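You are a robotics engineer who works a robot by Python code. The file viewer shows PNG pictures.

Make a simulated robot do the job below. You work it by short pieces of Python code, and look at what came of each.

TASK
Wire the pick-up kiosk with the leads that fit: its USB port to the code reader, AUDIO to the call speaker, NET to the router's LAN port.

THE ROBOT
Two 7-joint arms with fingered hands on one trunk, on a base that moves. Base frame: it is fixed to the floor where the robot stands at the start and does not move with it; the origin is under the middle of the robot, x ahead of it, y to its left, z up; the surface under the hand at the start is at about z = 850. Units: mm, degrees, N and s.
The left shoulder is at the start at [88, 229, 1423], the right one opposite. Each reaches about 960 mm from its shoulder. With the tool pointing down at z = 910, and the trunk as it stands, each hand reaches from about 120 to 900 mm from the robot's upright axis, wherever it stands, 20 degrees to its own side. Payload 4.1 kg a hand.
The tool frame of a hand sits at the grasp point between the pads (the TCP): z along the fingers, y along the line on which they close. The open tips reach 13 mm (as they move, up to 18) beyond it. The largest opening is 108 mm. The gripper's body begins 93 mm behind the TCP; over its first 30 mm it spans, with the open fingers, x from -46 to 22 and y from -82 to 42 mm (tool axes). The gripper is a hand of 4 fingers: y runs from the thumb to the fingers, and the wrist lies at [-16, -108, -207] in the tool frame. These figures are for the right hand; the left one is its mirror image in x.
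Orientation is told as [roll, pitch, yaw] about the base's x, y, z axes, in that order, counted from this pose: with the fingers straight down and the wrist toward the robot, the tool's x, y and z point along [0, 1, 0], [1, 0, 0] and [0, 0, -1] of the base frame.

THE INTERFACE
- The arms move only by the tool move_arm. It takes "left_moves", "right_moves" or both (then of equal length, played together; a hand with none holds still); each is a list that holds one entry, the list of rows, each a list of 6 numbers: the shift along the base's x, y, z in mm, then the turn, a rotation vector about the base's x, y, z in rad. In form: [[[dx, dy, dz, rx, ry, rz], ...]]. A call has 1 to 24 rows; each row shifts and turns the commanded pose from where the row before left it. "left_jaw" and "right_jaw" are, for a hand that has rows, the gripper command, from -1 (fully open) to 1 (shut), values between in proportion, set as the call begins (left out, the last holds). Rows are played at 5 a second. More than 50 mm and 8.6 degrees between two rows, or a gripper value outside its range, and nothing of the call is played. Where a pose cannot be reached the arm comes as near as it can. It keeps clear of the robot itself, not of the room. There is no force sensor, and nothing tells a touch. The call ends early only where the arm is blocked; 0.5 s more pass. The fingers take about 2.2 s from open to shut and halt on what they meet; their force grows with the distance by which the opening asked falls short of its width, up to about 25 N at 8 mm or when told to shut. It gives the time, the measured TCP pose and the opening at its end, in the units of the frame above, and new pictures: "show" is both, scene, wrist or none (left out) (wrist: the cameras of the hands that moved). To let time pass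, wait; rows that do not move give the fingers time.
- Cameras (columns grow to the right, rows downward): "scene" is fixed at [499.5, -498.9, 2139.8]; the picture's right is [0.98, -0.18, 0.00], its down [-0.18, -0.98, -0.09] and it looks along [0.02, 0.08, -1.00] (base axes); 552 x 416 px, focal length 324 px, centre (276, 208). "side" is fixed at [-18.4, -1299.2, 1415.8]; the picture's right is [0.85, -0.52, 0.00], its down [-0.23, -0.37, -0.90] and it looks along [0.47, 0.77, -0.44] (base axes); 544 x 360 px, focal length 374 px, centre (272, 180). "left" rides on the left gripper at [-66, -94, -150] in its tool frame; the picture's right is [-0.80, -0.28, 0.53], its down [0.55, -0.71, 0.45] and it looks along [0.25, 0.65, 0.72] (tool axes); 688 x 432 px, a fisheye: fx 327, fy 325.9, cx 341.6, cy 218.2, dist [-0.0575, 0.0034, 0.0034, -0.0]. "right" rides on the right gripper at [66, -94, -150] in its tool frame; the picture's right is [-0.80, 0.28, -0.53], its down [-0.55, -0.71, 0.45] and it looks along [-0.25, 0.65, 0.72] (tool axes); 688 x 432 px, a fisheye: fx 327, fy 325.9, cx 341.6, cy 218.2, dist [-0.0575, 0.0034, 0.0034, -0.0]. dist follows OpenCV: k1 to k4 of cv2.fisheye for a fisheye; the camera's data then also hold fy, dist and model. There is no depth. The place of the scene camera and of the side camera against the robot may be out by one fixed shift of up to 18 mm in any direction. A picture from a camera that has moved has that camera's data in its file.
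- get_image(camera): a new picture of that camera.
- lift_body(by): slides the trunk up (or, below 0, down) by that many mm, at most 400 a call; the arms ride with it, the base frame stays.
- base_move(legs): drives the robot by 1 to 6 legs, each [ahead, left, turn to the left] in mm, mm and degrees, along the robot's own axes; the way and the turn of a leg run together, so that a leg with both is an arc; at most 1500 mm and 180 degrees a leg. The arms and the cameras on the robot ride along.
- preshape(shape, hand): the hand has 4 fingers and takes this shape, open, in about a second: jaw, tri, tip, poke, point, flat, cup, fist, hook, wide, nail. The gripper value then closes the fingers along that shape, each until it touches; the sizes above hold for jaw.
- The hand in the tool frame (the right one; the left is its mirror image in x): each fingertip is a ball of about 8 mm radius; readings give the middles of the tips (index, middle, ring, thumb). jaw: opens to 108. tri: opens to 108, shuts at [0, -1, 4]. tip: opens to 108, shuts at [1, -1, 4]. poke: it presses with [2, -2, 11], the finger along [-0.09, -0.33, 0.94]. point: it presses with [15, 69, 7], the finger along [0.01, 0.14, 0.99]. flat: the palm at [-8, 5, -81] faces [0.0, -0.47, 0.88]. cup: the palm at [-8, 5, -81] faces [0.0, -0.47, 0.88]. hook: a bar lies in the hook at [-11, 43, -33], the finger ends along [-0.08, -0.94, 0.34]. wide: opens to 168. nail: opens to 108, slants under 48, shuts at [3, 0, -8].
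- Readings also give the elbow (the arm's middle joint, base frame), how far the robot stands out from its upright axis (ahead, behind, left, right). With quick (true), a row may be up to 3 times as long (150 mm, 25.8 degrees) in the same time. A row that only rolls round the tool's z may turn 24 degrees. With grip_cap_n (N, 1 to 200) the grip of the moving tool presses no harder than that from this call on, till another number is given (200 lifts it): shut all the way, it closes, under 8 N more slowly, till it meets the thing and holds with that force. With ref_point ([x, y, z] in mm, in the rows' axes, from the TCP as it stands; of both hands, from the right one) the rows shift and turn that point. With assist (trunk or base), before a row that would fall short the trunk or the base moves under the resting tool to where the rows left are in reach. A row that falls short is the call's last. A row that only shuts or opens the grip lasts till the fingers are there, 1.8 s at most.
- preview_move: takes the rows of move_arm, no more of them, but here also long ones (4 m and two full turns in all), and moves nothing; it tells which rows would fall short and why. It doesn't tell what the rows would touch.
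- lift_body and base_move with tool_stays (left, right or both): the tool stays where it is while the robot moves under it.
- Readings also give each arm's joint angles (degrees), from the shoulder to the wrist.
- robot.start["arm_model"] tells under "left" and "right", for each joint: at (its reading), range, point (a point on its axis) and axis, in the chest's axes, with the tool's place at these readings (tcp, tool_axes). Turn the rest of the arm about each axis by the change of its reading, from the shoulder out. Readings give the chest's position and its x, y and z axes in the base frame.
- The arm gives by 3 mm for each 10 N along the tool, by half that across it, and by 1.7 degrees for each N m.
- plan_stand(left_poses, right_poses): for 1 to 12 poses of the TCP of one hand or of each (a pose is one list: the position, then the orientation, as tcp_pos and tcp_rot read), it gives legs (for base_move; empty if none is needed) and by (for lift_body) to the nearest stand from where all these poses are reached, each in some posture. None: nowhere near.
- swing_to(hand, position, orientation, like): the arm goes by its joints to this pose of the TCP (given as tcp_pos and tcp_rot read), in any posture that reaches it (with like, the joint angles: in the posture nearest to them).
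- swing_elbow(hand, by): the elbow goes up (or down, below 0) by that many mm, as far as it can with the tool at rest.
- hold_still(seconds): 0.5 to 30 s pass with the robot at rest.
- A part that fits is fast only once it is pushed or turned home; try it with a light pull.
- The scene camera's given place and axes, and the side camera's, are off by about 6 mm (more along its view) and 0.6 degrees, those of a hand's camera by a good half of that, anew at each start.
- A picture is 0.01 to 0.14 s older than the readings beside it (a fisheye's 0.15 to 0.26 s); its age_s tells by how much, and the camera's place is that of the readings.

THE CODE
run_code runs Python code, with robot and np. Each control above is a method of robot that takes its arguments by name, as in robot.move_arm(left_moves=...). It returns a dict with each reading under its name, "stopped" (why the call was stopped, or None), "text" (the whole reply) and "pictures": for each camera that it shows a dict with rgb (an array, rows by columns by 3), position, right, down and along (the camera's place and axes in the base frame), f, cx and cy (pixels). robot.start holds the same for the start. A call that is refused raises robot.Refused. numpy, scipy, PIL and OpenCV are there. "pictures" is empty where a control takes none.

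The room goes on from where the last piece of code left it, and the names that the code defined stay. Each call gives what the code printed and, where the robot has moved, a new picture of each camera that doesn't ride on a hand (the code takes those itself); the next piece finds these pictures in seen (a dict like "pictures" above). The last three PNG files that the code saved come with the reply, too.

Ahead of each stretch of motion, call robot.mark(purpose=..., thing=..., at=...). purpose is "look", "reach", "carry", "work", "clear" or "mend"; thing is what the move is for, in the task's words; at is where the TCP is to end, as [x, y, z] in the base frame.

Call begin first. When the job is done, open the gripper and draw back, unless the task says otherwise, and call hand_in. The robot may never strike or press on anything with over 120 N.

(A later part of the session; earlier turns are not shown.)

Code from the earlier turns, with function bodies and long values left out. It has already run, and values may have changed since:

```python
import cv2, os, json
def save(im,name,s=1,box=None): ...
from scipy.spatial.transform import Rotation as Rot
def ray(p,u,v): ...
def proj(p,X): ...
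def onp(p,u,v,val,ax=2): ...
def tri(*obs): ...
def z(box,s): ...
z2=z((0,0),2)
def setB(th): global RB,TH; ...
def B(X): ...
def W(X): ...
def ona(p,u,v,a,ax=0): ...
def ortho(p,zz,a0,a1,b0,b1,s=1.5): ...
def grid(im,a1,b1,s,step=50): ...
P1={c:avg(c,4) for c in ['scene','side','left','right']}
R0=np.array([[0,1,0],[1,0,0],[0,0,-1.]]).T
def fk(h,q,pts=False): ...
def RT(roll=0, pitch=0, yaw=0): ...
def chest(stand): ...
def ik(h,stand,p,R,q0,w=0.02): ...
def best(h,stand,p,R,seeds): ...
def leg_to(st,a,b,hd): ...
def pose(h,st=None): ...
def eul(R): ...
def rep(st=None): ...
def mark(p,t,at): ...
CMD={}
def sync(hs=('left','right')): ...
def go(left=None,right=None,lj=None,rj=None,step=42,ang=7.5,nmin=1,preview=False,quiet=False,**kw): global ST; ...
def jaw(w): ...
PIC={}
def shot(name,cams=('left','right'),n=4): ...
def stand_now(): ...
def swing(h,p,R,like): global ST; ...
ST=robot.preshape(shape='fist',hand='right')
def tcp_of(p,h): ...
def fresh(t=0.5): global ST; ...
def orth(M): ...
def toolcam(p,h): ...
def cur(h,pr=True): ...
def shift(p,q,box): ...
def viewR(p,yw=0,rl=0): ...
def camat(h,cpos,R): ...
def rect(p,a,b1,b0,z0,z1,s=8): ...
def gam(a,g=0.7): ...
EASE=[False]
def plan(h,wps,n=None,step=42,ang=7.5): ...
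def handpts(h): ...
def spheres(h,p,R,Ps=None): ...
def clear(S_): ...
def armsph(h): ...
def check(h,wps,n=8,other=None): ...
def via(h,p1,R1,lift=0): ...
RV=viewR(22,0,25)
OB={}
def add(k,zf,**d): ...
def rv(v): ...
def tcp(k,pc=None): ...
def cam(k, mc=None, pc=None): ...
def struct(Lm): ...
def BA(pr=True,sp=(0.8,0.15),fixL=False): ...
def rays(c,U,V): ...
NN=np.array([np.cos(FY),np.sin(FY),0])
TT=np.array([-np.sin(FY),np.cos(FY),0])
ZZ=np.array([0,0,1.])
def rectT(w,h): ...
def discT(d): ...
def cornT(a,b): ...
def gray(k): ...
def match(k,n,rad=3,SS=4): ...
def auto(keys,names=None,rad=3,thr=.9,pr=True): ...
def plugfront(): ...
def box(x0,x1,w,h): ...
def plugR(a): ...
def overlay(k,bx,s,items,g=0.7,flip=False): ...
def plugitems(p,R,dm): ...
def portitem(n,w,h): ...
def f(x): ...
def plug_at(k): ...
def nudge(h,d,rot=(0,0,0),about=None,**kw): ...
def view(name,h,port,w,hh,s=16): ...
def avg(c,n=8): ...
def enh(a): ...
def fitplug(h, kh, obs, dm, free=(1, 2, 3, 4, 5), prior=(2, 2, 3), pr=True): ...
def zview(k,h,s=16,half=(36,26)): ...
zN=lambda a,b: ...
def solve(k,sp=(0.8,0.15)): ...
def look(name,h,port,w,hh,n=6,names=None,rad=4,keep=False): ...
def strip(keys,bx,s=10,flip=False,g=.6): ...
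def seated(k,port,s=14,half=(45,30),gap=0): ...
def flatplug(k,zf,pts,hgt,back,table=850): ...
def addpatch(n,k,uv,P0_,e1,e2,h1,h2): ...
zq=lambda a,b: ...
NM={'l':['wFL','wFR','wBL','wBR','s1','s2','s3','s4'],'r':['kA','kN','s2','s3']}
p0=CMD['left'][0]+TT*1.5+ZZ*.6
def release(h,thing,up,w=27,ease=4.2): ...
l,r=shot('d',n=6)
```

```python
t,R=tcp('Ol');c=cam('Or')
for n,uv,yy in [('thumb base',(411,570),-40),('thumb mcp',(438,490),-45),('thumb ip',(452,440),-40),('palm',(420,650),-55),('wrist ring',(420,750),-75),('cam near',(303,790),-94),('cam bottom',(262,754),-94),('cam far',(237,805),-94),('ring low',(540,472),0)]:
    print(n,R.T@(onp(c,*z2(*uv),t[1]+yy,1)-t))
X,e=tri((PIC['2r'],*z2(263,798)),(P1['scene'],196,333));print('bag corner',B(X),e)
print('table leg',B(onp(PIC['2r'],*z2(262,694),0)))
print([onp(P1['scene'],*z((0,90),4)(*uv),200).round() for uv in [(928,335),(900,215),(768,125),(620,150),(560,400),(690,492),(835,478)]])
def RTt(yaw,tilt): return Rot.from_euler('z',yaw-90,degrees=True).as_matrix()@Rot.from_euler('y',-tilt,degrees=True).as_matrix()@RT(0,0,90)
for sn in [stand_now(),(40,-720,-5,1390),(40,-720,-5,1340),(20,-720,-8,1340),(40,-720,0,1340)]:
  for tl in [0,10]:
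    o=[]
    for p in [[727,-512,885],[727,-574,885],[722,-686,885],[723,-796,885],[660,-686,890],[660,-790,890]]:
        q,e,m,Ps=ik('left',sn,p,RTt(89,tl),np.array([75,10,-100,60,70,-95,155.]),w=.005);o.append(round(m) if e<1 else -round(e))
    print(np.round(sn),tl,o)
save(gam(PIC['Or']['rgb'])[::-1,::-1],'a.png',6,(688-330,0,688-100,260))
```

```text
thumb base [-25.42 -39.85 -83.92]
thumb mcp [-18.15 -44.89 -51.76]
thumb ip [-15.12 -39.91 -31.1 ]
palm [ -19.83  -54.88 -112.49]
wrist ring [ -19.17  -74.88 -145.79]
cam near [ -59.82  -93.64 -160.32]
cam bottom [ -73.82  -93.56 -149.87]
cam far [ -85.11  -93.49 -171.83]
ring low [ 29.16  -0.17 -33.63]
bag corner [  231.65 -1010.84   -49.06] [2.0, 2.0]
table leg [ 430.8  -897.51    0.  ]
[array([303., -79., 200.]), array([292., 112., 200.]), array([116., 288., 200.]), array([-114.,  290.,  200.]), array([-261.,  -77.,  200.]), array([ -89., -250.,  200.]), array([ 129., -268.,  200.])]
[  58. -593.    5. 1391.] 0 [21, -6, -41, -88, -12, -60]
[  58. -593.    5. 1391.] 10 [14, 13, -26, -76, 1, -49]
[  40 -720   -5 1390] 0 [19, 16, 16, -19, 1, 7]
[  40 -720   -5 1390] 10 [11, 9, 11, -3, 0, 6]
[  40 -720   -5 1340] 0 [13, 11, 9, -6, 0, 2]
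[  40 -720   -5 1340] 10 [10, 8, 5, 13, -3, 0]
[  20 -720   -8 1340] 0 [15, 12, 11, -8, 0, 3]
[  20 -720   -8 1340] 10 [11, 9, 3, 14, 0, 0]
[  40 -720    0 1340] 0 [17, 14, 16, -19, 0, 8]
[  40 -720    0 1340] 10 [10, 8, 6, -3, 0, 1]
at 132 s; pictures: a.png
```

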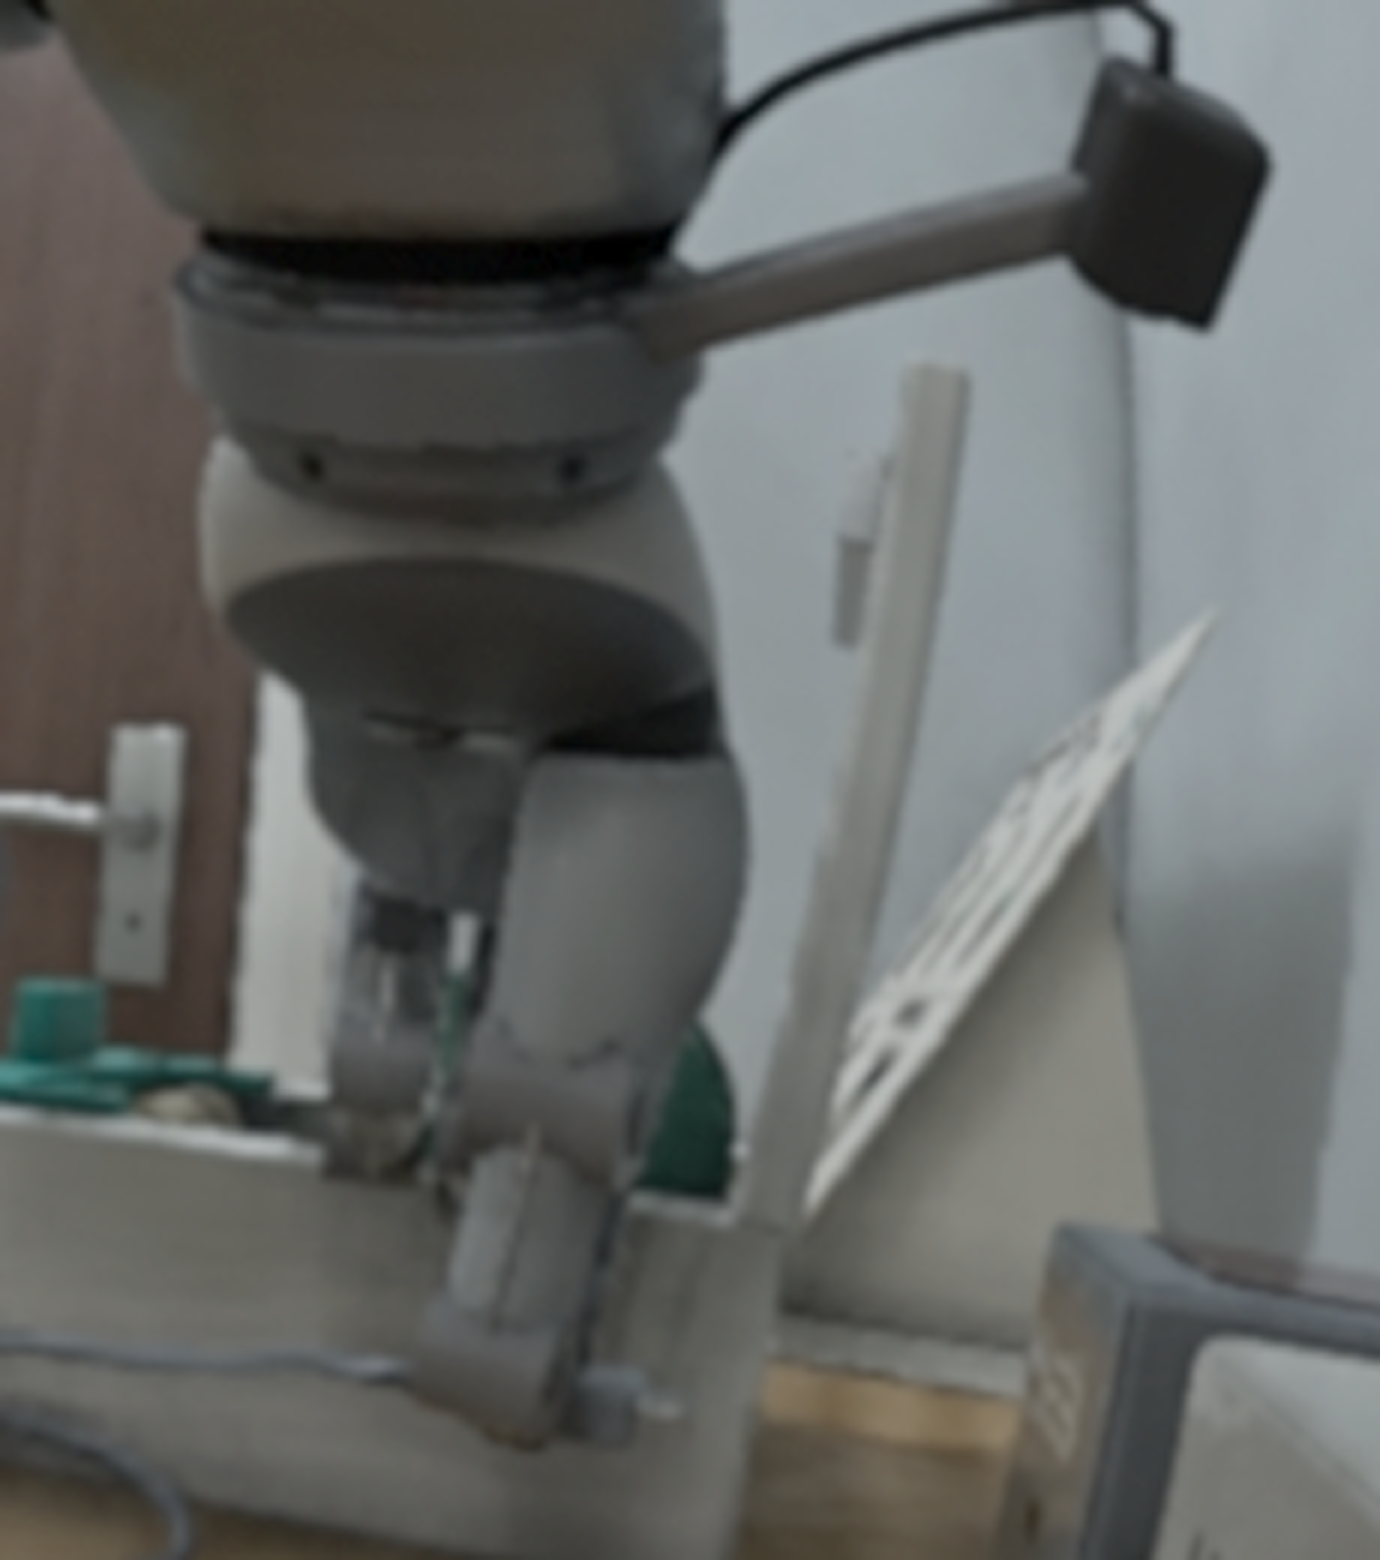

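```python
for k in ['Jl','Kl']:
    auto([k],['wBL','wBR','kU','kN'],4);solve(k)
c=cam('Kl')
save(PIC['Kl'],'a.png',14,(450,350,560,415))
save(gam(PIC['Vl']['rgb']),'b.png',1)
os.remove('b.png')
```

```text
Jl [('wBL', np.float64(0.99), [0.3, -0.2]), ('wBR', np.float64(1.0), [0.0, -0.1]), ('kU', np.float64(0.97), [0.1, -0.1])]
Kl [('wBL', np.float64(0.99), [0.5, -0.1]), ('wBR', np.float64(1.0), [0.2, -0.1]), ('kU', np.float64(0.97), [0.4, -0.1]), ('kN', np.float64(0.96), [-0.4, -3.0])]
at 132 s; pictures: a.png
```

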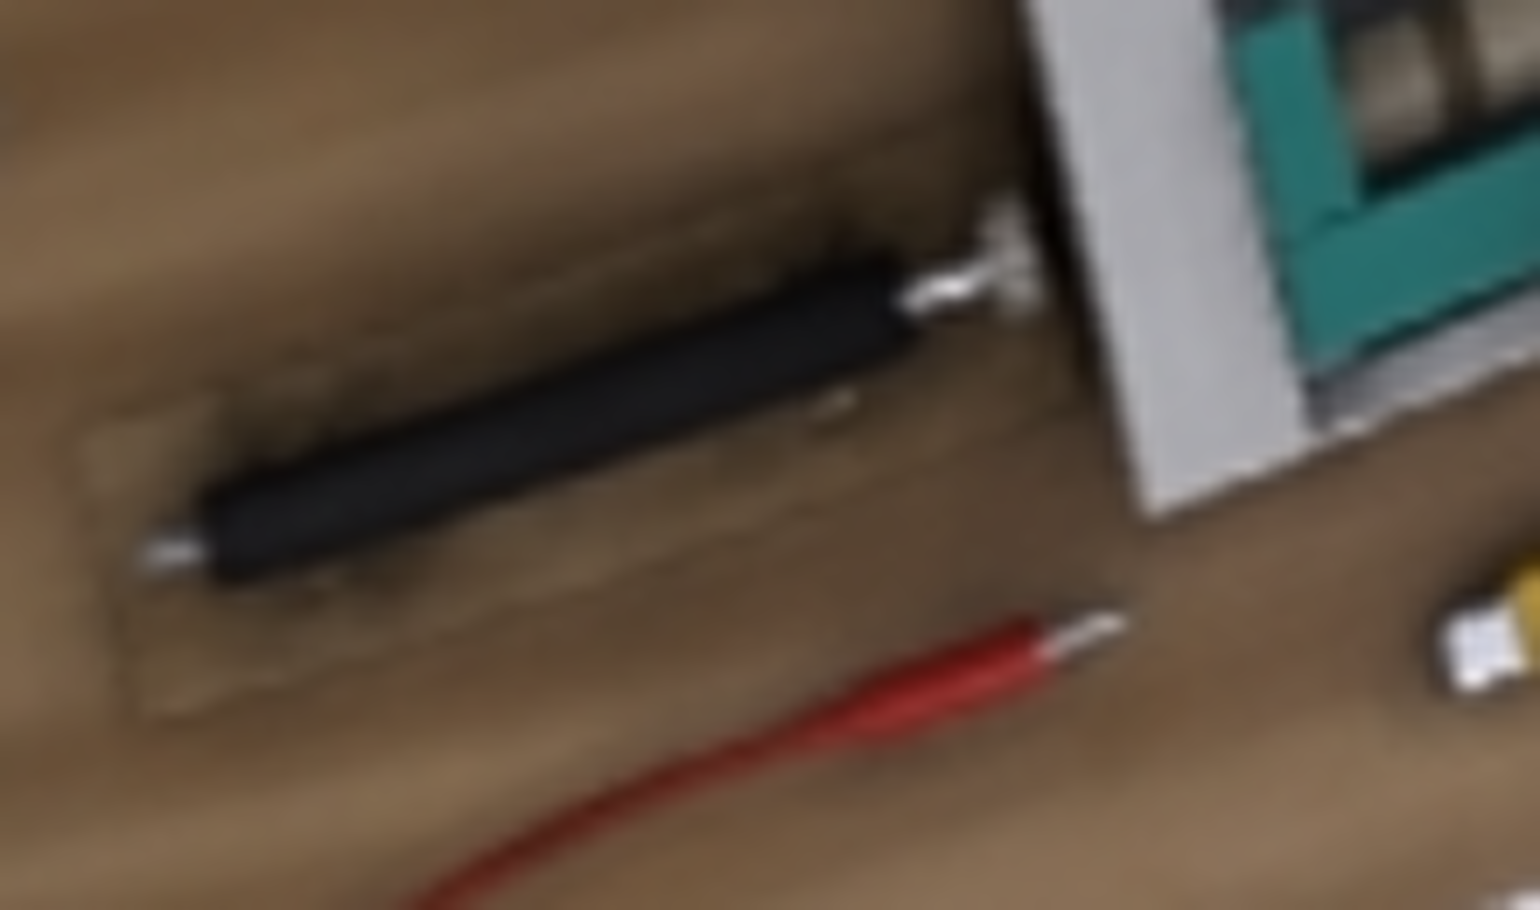

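```python
OB.pop(('Kl','kN'));solve('Kl')
zk=z((450,350),14);c=cam('Kl')
X,e=tri((c,*zk(1015,255)),(cam('Al'),*z2(895,800)),(cam('Bl'),*z2(780,845)));print('gear',X,e)
for n,uv,zz in [('tip',(1128,617),855),('shoulder',(1042,645),855),('rear',(865,708),855),('roller near',(915,345),X[2]),('roller far',(890,258),X[2]),('roller near',(600,462),X[2]),('cradle near',(1070,410),852),('post',(840,402),865),('prn',(1150,520),921)]: print(n,onp(c,*zk(*uv),zz))
def RP(yaw,tilt,h='left'): 
    return Rot.from_euler('z',yaw,degrees=True).as_matrix()@Rot.from_euler('x',-tilt if h=='left' else tilt,degrees=True).as_matrix()@R0
print(np.round(RP(89,8)-RTt(89,8),3).max())
A=dict(left=[([590,-330,1030],RP(45,3)),([510,-120,1010],RP(8,7)),([496,-62,895],RP(0,8))])
check('left',A['left'],10)
```

```text
gear [556.03 -90.25 869.78] [1.3, 0.5, 1.6]
tip [493.84 -93.06 855.  ]
shoulder [494.87 -79.7  855.  ]
rear [495.68 -52.07 855.  ]
roller near [547.65 -72.81 869.78]
roller far [561.87 -72.54 869.78]
roller near [548.21 -23.93 869.78]
cradle near [528.62 -92.12 852.  ]
post [543.7  -59.84 865.  ]
prn [509.91 -99.66 921.  ]
0.0
[ 640. -410.  995.] [ 74.  36. -98. 109.  54. -99. 156.] err 0.1 mrg 16 [(89, 'lid', 8), (117, 'reader', 5)] arms 136
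[ 617. -376. 1018.] [ 73.  45. -99. 120.  46. -97. 150.] err 0.1 mrg 18 [(71, 'lid', 6), (110, 'roll', 9)] arms 177
[ 595. -339. 1030.] [ 67.  55. -96. 128.  35. -94. 140.] err 0.0 mrg 16 [(64, 'lid', 6), (96, 'roll', 0)] arms 220
[ 573. -295. 1029.] [ 56.  64. -89. 132.  25. -88. 126.] err 0.0 mrg 12 [(73, 'roll', 0), (76, 'lid', 6)] arms 265
[ 551. -241. 1027.] [ 45.  75. -81. 133.  18. -75. 114.] err 0.0 mrg 11 [(72, 'roll', 0), (96, 'lid', 6)] arms 319
[ 531. -186. 1022.] [ 37.  85. -77. 131.  14. -56. 105.] err 0.0 mrg 13 [(81, 'roll', 0), (98, 'prn', 0)] arms 379
[ 515. -139. 1015.] [ 31.  92. -75. 126.  11. -37.  99.] err 0.0 mrg 18 [(85, 'roll', 5), (91, 'prn', 0)] arms 433
[ 506. -106. 1001.] [ 26.  94. -73. 119.   9. -24.  95.] err 0.0 mrg 25 [(78, 'prn', 0), (89, 'roll', 5)] arms 468
[499. -80. 956.] [ 17.  90. -68. 110.   6. -16.  92.] err 0.0 mrg 34 [(40, 'prn', 0), (75, 'roller', 0)] arms 476
[496. -62. 895.] [ 12.  82. -64.  99.   5.  -9.  86.] err 0.0 mrg 45 [(20, 'roller', 0), (31, 'prn', 5)] arms 474
at 132 s; pictures: none, as the robot has not moved
```

```python
mark('reach','audio lead',[494,-58,850])
A=dict(left=[([590,-330,1025],RP(45,0)),([508,-120,1005],RP(6,0)),([493,-58,893],RP(-1.5,0))])
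EASE[0]=True
go(**A,lj=jaw(20),step=46)
l,=shot('e',['left'],n=5);save(l,'a.png',8,(270,180,440,350));print(ST['left_fingertips'])
```

```text
left [496.18 -62.44 894.6 ] [-0.2 -0.3 -1.6] dev [ 3.18 -4.44  1.6 ] [-0.21 -0.29 -0.1 ] w 19.8 q [ 29.   85.4 -86.1  97.6 -27.  -12.9 118.6]
[[-1.5, 18.0, -7.4], [9.1, -3.7, -50.6], [26.7, -9.0, -59.6], [-1.6, -17.9, -8.8]]
at 137 s; pictures: scene, side, a.png
```

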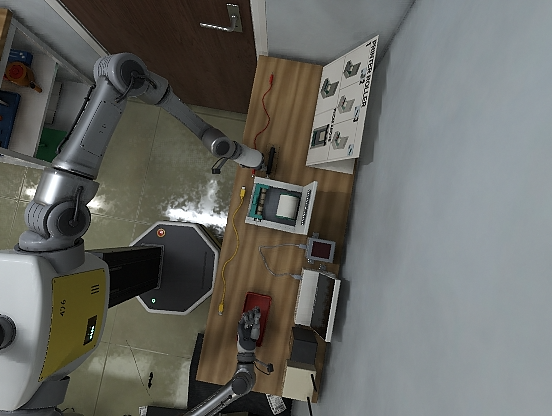

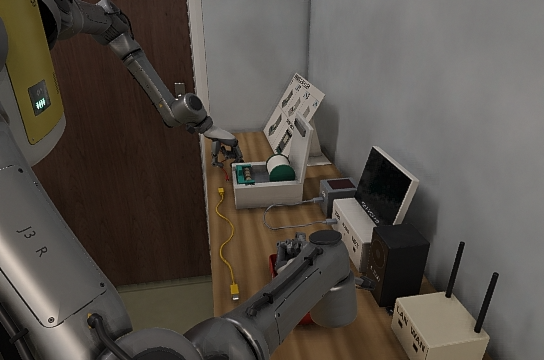

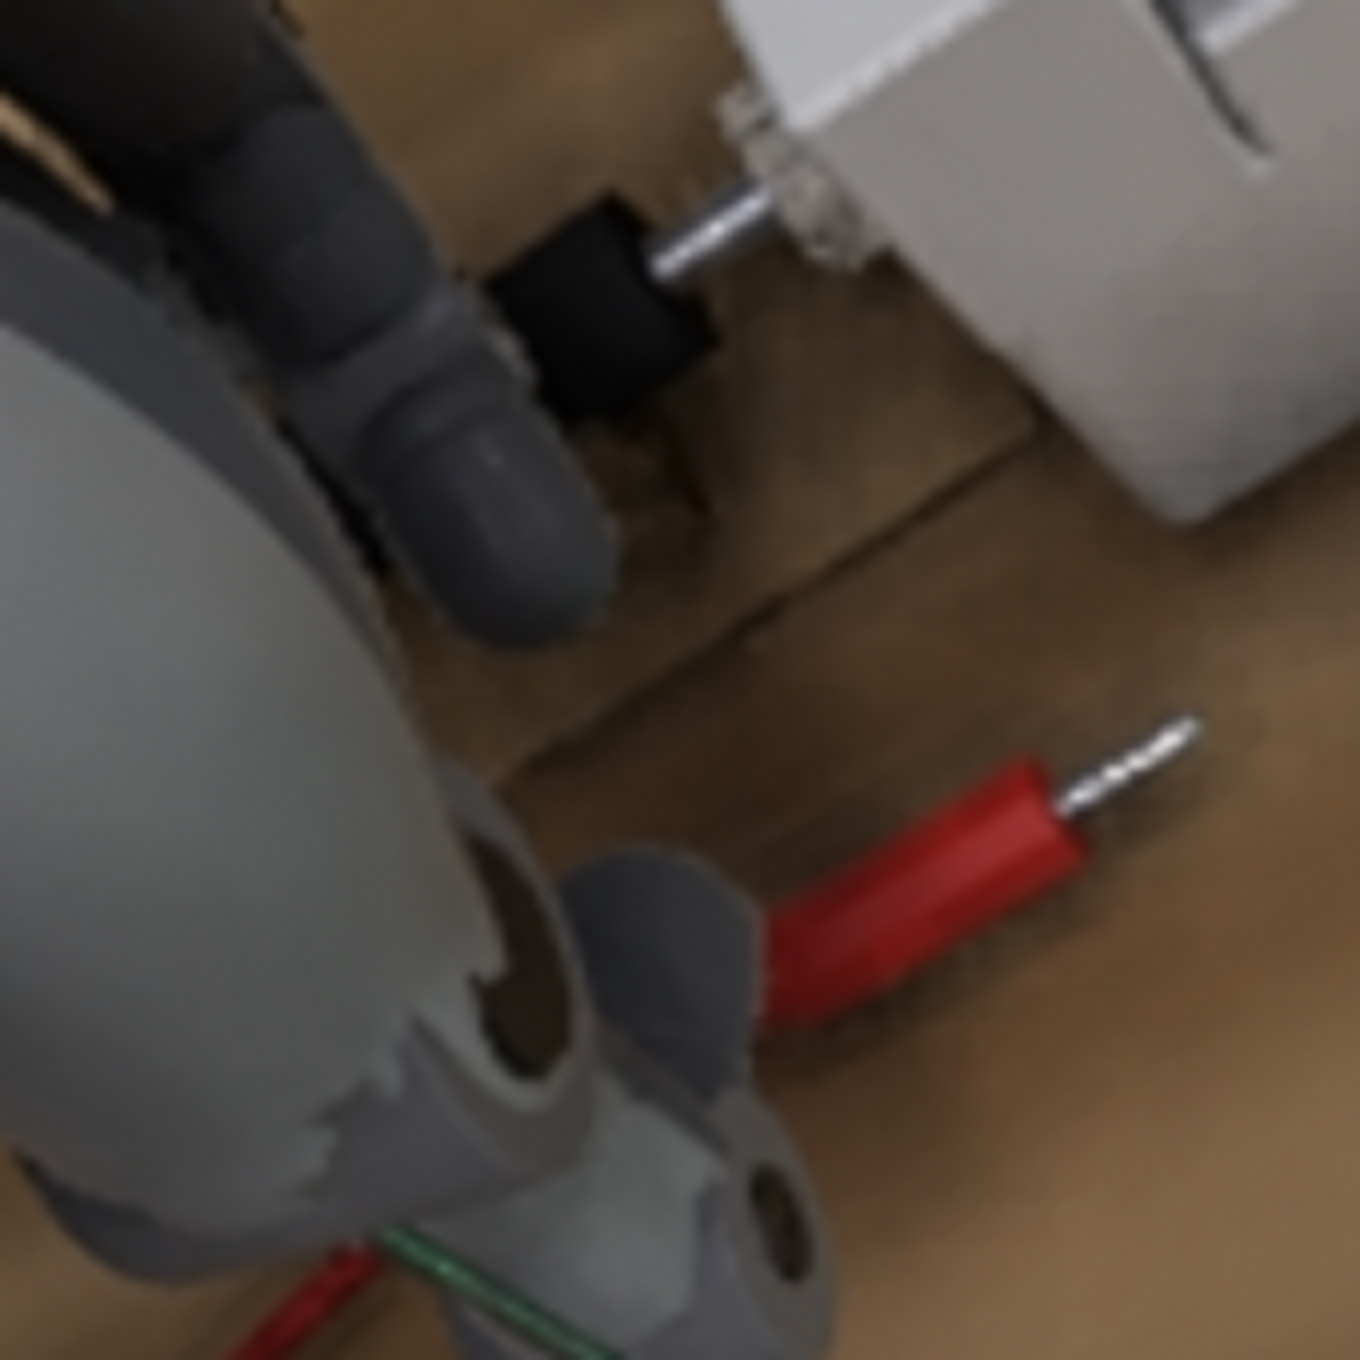

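```python
ze=z((270,180),8);c=cam('el')
Q=[onp(c,*ze(*uv),854.5) for uv in [(780,912),(1030,760),(1088,858),(830,1022),(1205,718),(1060,808)]];print(np.array(Q))
d=(Q[1]+Q[2]-Q[0]-Q[3]);d/=np.linalg.norm(d);yw=np.degrees(np.arctan2(d[1],d[0]))+90;sh=(Q[1]+Q[2])/2
print('yaw',yw,'dia',abs(np.cross(d,Q[1]-Q[2])[2]),abs(np.cross(d,Q[0]-Q[3])[2]),'roller end',onp(c,*ze(662,268),870),'post',onp(c,*ze(705,512),853))
t,R=tcp('el');off=t-CMD['left'][0];print(t,off)
g=sh-d*22.5+[-1,0,0];gp=g-off*[.8,.8,0];print(g)
EASE[0]=True
go(left=[([gp[0],gp[1],880],RT(0,0,yw)),([gp[0],gp[1],862],None)],step=12)
l,=shot('f',['left'],n=4);save(l,'a.png',8,(270,150,440,320));sd=avg('side',4);save(gam(sd['rgb']),'b.png',16,(200,135,265,200))
```

```text
[[503.74 -54.59 854.5 ]
 [503.19 -80.27 854.5 ]
 [492.4  -80.9  854.5 ]
 [492.04 -54.82 854.5 ]
 [497.41 -94.95 854.5 ]
 [497.77 -80.7  854.5 ]]
yaw -0.21874149781893948 dia 10.784932903909265 11.700941312321076 roller end [558.64 -74.1  870.  ] post [545.46 -62.93 853.  ]
[496.47 -60.26 895.56] [ 3.47 -2.26  2.56]
[496.88 -58.08 854.5 ]
left [494.38 -58.73 862.7 ] [-0.1  0.  -0.5] dev [ 0.28 -2.45  0.7 ] [-0.1   0.   -0.28] w 19.8 q [ 24.5  81.3 -82.1  92.8 -28.8 -12.5 119.1]
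at 138 s; pictures: scene, side, a.png, b.png
```

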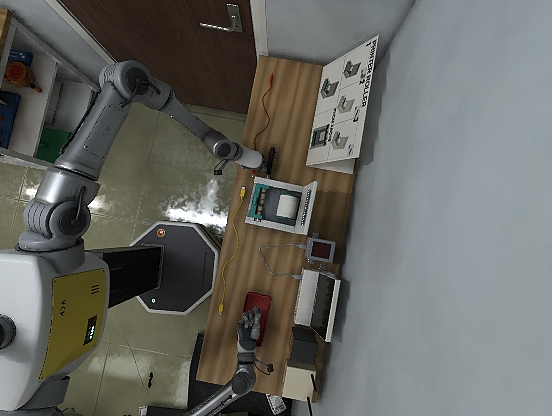

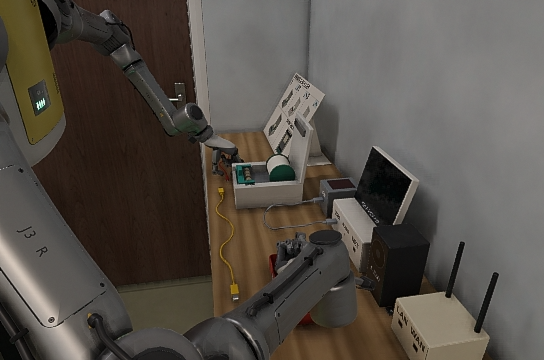

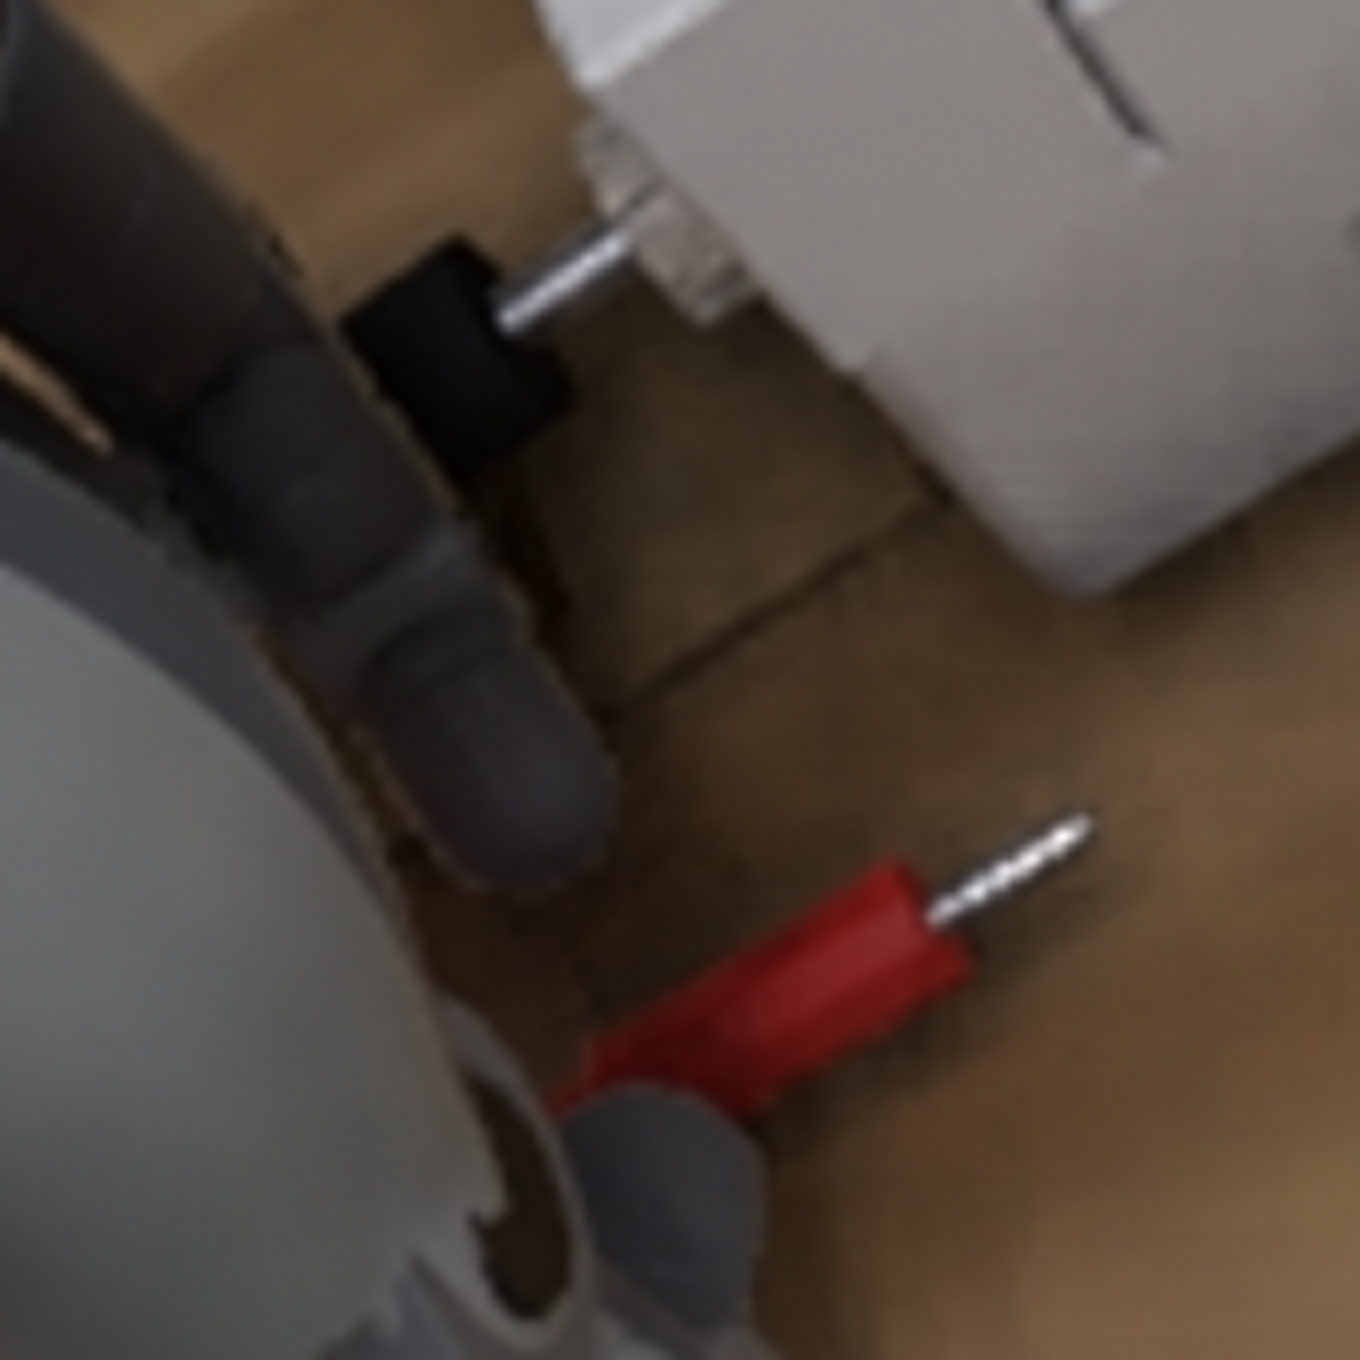

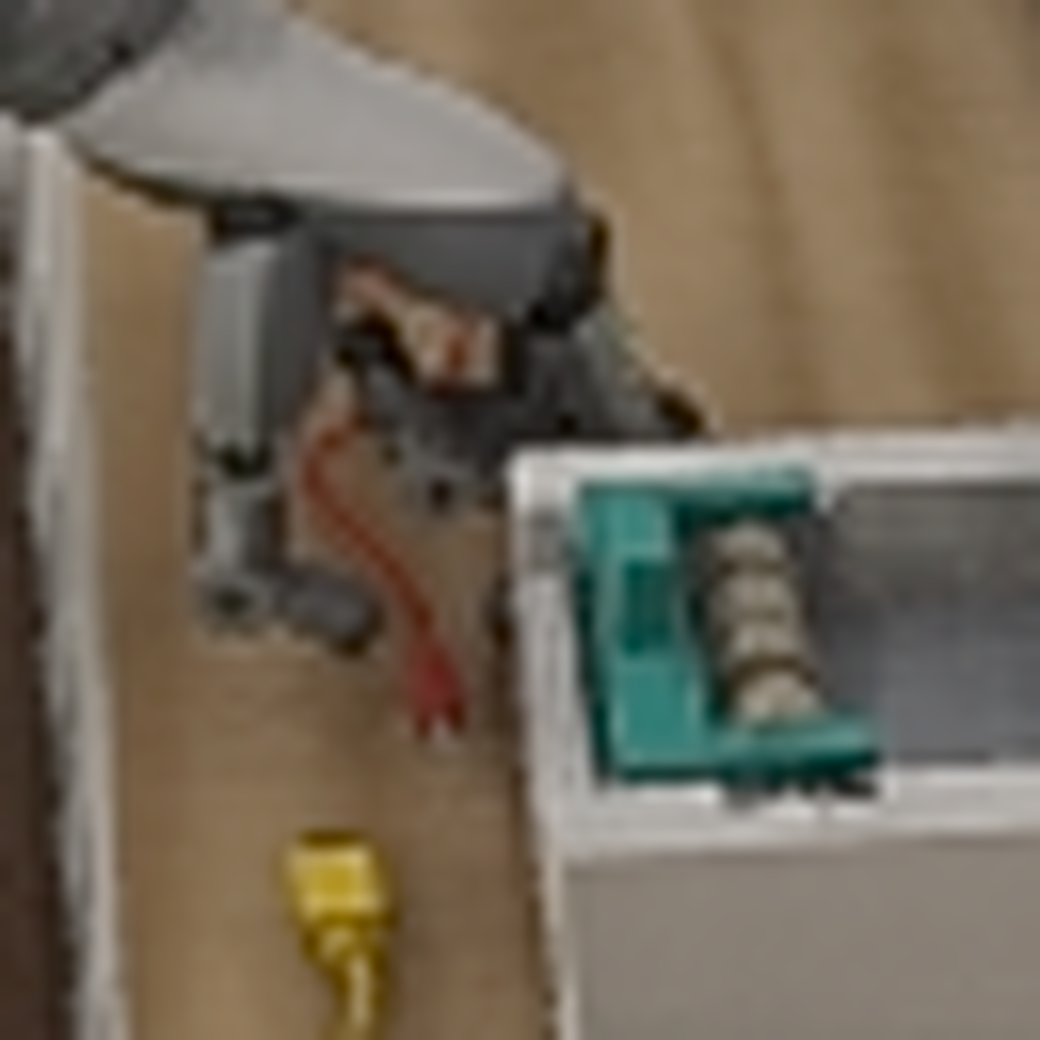

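```python
zf_=z((270,150),8);c=cam('fl');t,R=tcp('fl')
Q=[R.T@(onp(c,*zf_(*uv),855.3)-t) for uv in [(592,1050),(895,858),(975,975),(770,1105),(1095,815)]];print(np.array(Q),t)
sh=(Q[1]+Q[2])/2
print('roller end',onp(c,*zf_(508,325),870))
dl=R@np.array([sh[0]+22,sh[1]-1.5,0]);print(dl)
gp=CMD['left'][0]+[dl[0],dl[1],0]
EASE[0]=False
go(left=[([gp[0],gp[1],848.7],None)],step=7)
l,=shot('g',['left'],n=3);save(l,'a.png',8,(270,150,440,320))
```

```text
[[  5.07   5.66   8.45]
 [-22.72   5.93   8.5 ]
 [-24.48  -6.03   8.51]
 [ -6.63  -6.42   8.48]
 [-37.34  -0.13   8.53]] [494.84 -57.88 863.77]
roller end [555.16 -74.06 870.  ]
[-1.56 -1.59  0.  ]
left [493.54 -61.07 849.4 ] [-0.2 -0.2 -0.5] dev [ 0.99 -3.2   0.7 ] [-0.2  -0.2  -0.28] w 20.5 q [ 22.6  79.5 -80.3  91.1 -29.8 -12.5 119.1]
at 139 s; pictures: scene, side, a.png
```

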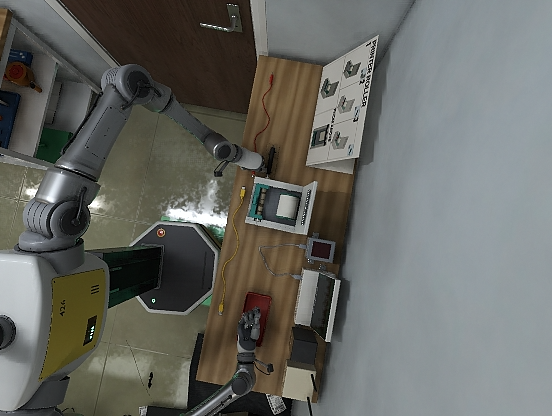

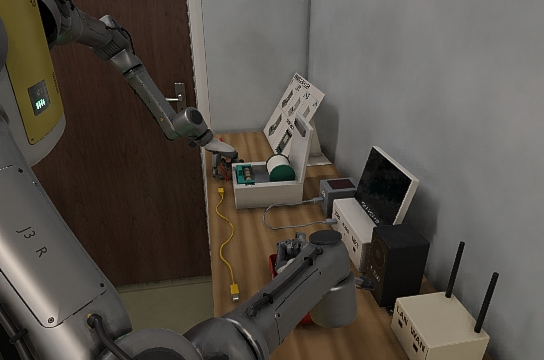

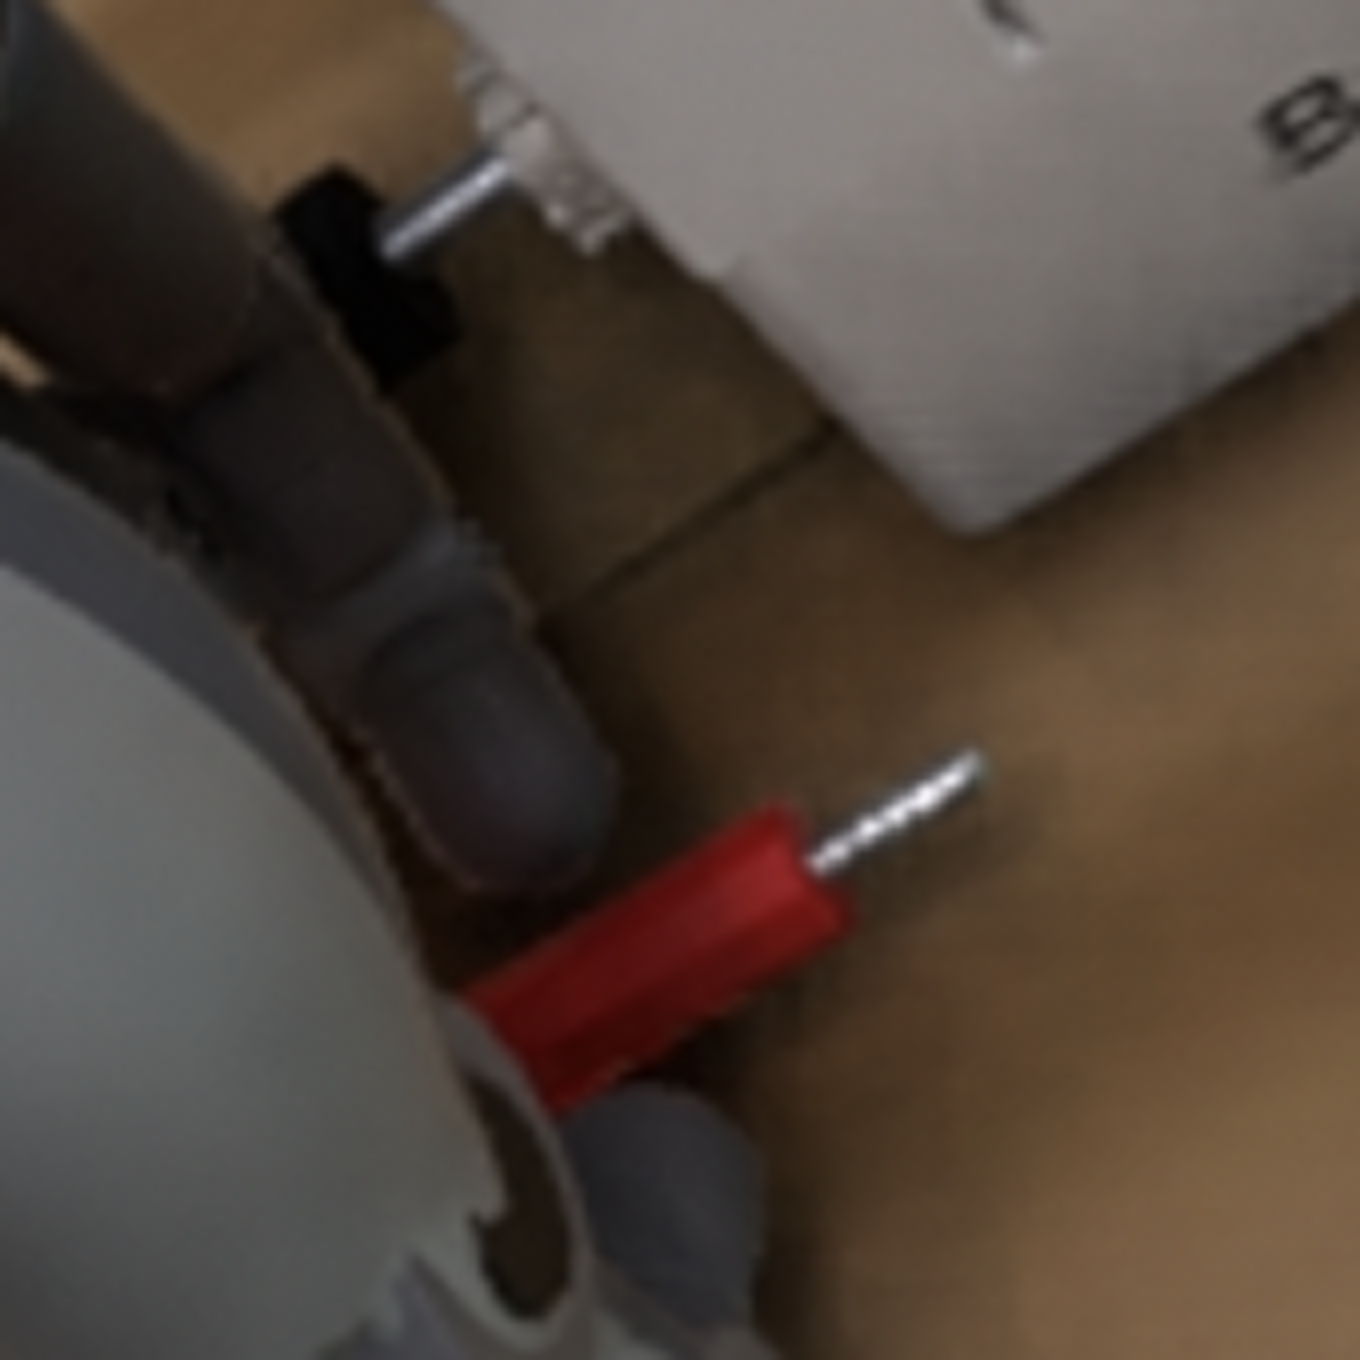

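```python
go(left=[(CMD['left'][0],None)],lj=1.0,grip_cap_n=6)
mark('carry','audio lead',[500,-20,1400])
go(left=[(CMD['left'][0]+[-3,0,40],None)],lj=1.0,grip_cap_n=25,step=10);print(ST['left_fingertips'])
l,=shot('h',['left'],n=4);save(l,'a.png',14,(320,230,400,310))
```

```text
left [493.5  -60.66 851.3 ] [-0.2 -0.2 -0.5] dev [ 0.95 -2.79  2.6 ] [-0.2  -0.2  -0.28] w 5.4 q [ 22.6  79.5 -80.2  91.2 -29.8 -12.5 119.1]
left [490.96 -60.42 889.7 ] [-0.2 -0.1 -0.5] dev [ 1.41 -2.55  1.  ] [-0.2  -0.1  -0.28] w 4.4 q [ 28.2  85.  -86.   97.4 -27.6 -13.8 119.8]
[[-4.0, 10.0, -8.0], [8.6, -3.6, -63.3], [27.1, -4.2, -70.6], [-1.7, -8.5, -9.2]]
at 142 s; pictures: scene, side, a.png
```

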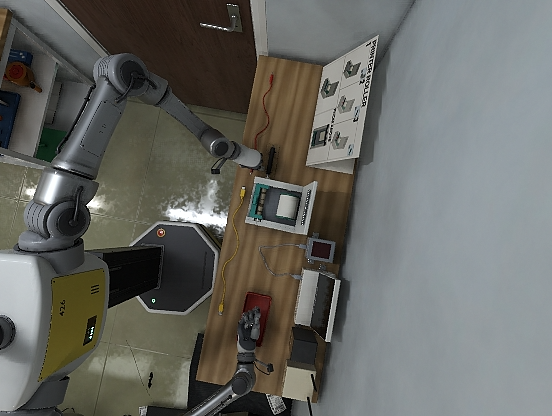

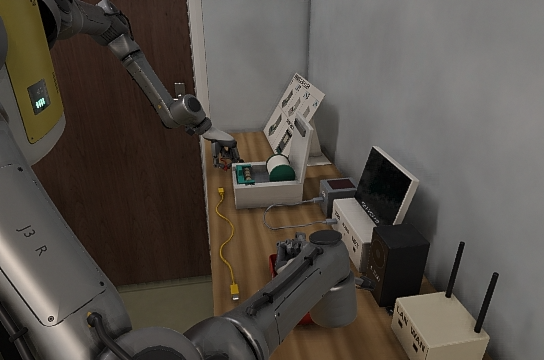

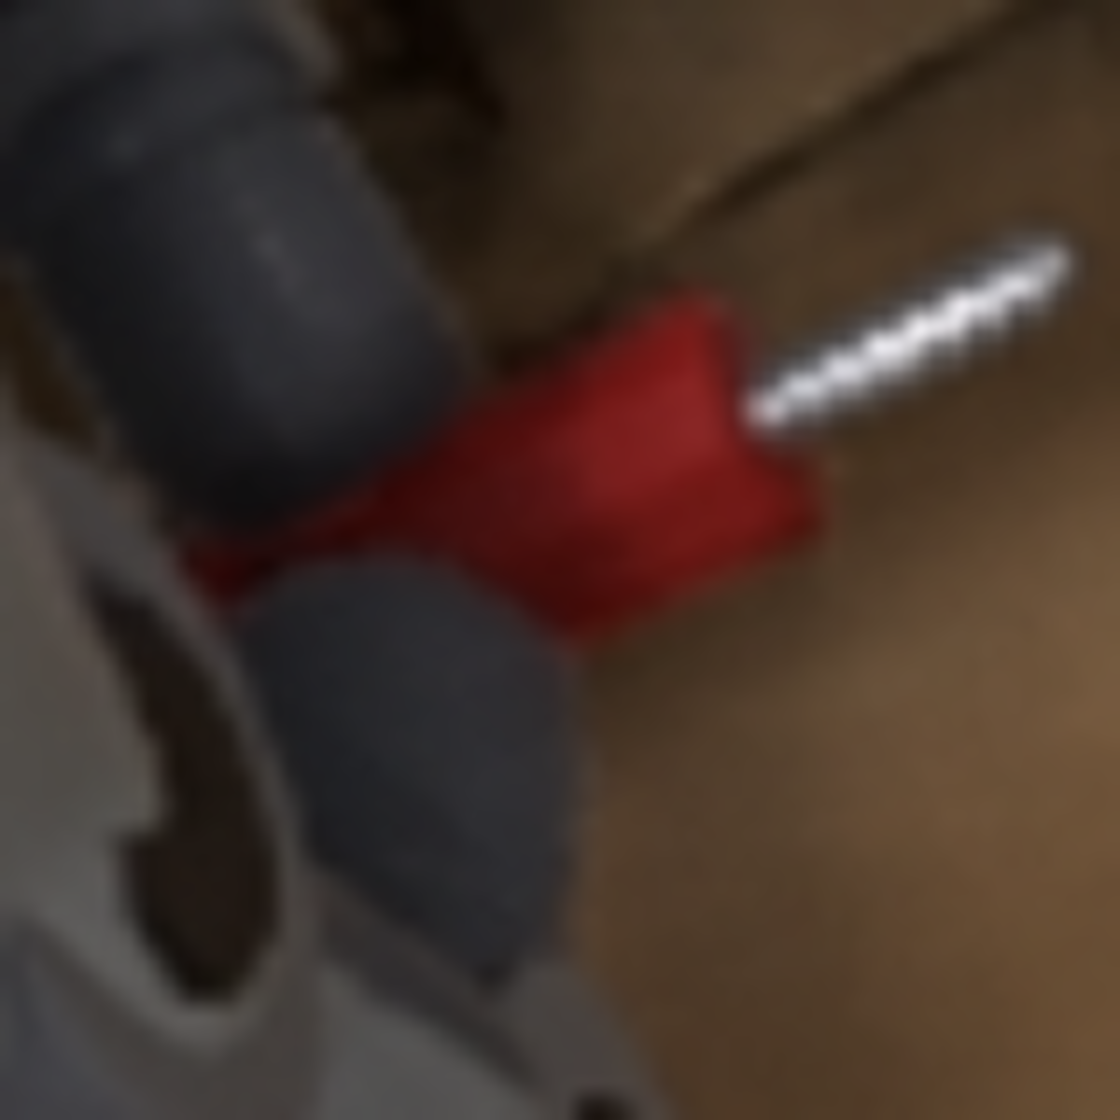

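```python
EASE[0]=True
A=dict(left=[([497,-10,1080],RP(0,0)),([510,30,1250],RP(5,0)),([520,10,1410],RP(12,0))],right=[(CMD['right'][0]+[0,-150,35],RV)])
go(**A,nmin=22)
sd=avg('side',1);save(sd,'a.png',4,(150,0,350,220))
```

```text
left [ 520.94    6.97 1410.6 ] [-0.1 -0.1 11.9] dev [ 0.94 -3.03  0.6 ] [-0.08 -0.12 -0.1 ] w 4.2 q [102.  114.9 -84.5 115.3  94.1 -67.7  31.2]
right [ 604.8  -729.91 1002.  ] [-129.1   57.2  136.1] dev [-2.3   0.8   1.17] [ 0.11 -0.14  0.08] w 0.0 q [ 18.2  50.1 -31.7  90.2 131.4 -65.3 113.1]
at 148 s; pictures: scene, side, a.png
```

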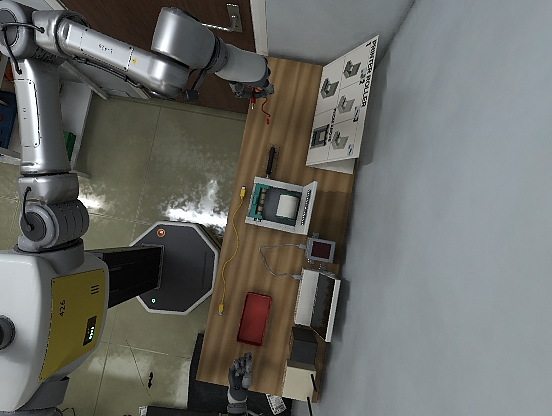

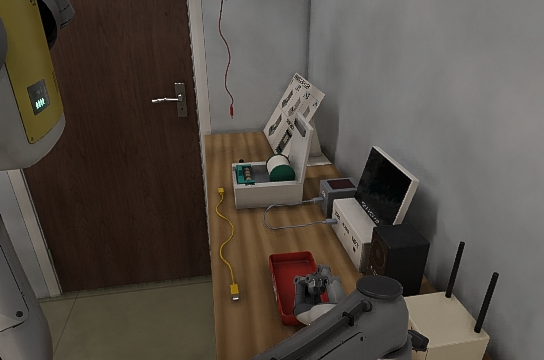

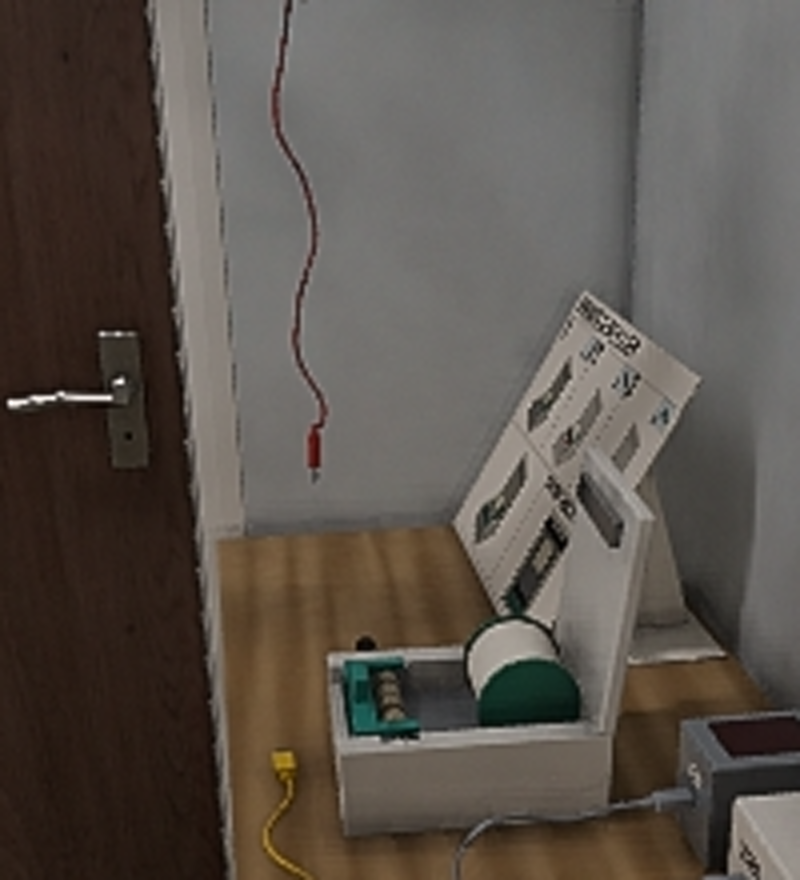

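```python
def drive(a,b,hd):
    global ST
    s0=stand_now();old=dict(CMD)
    ST=robot.base_move(legs=[leg_to(ST,a,b,hd)]);sync();rep()
mark('carry','audio lead',[595,-231,1410])
drive(38,-745,-5)
l,r=shot('i',n=4);save(l,'a.png',2);save(r,'b.png',2)
```

```text
left [ 598.73 -232.73 1410.4 ] [-0.  -0.3  2. ] w 4.2 q [102.  114.9 -84.4 115.2  94.1 -67.8  31.1] elb [ 158.34 -153.93 1526.9 ]
right [ 556.9  -973.99 1000.5 ] [-129.1   57.1  126.2] w 0.0 q [ 18.2  50.  -31.7  90.1 131.4 -65.3 113.1] elb [  200.24 -1276.62  1156.4 ]
stand [  37.74 -745.94] -4.9 chest z 1388.6 t 149.9 stopped None
at 153 s; pictures: scene, side, a.png, b.png
```

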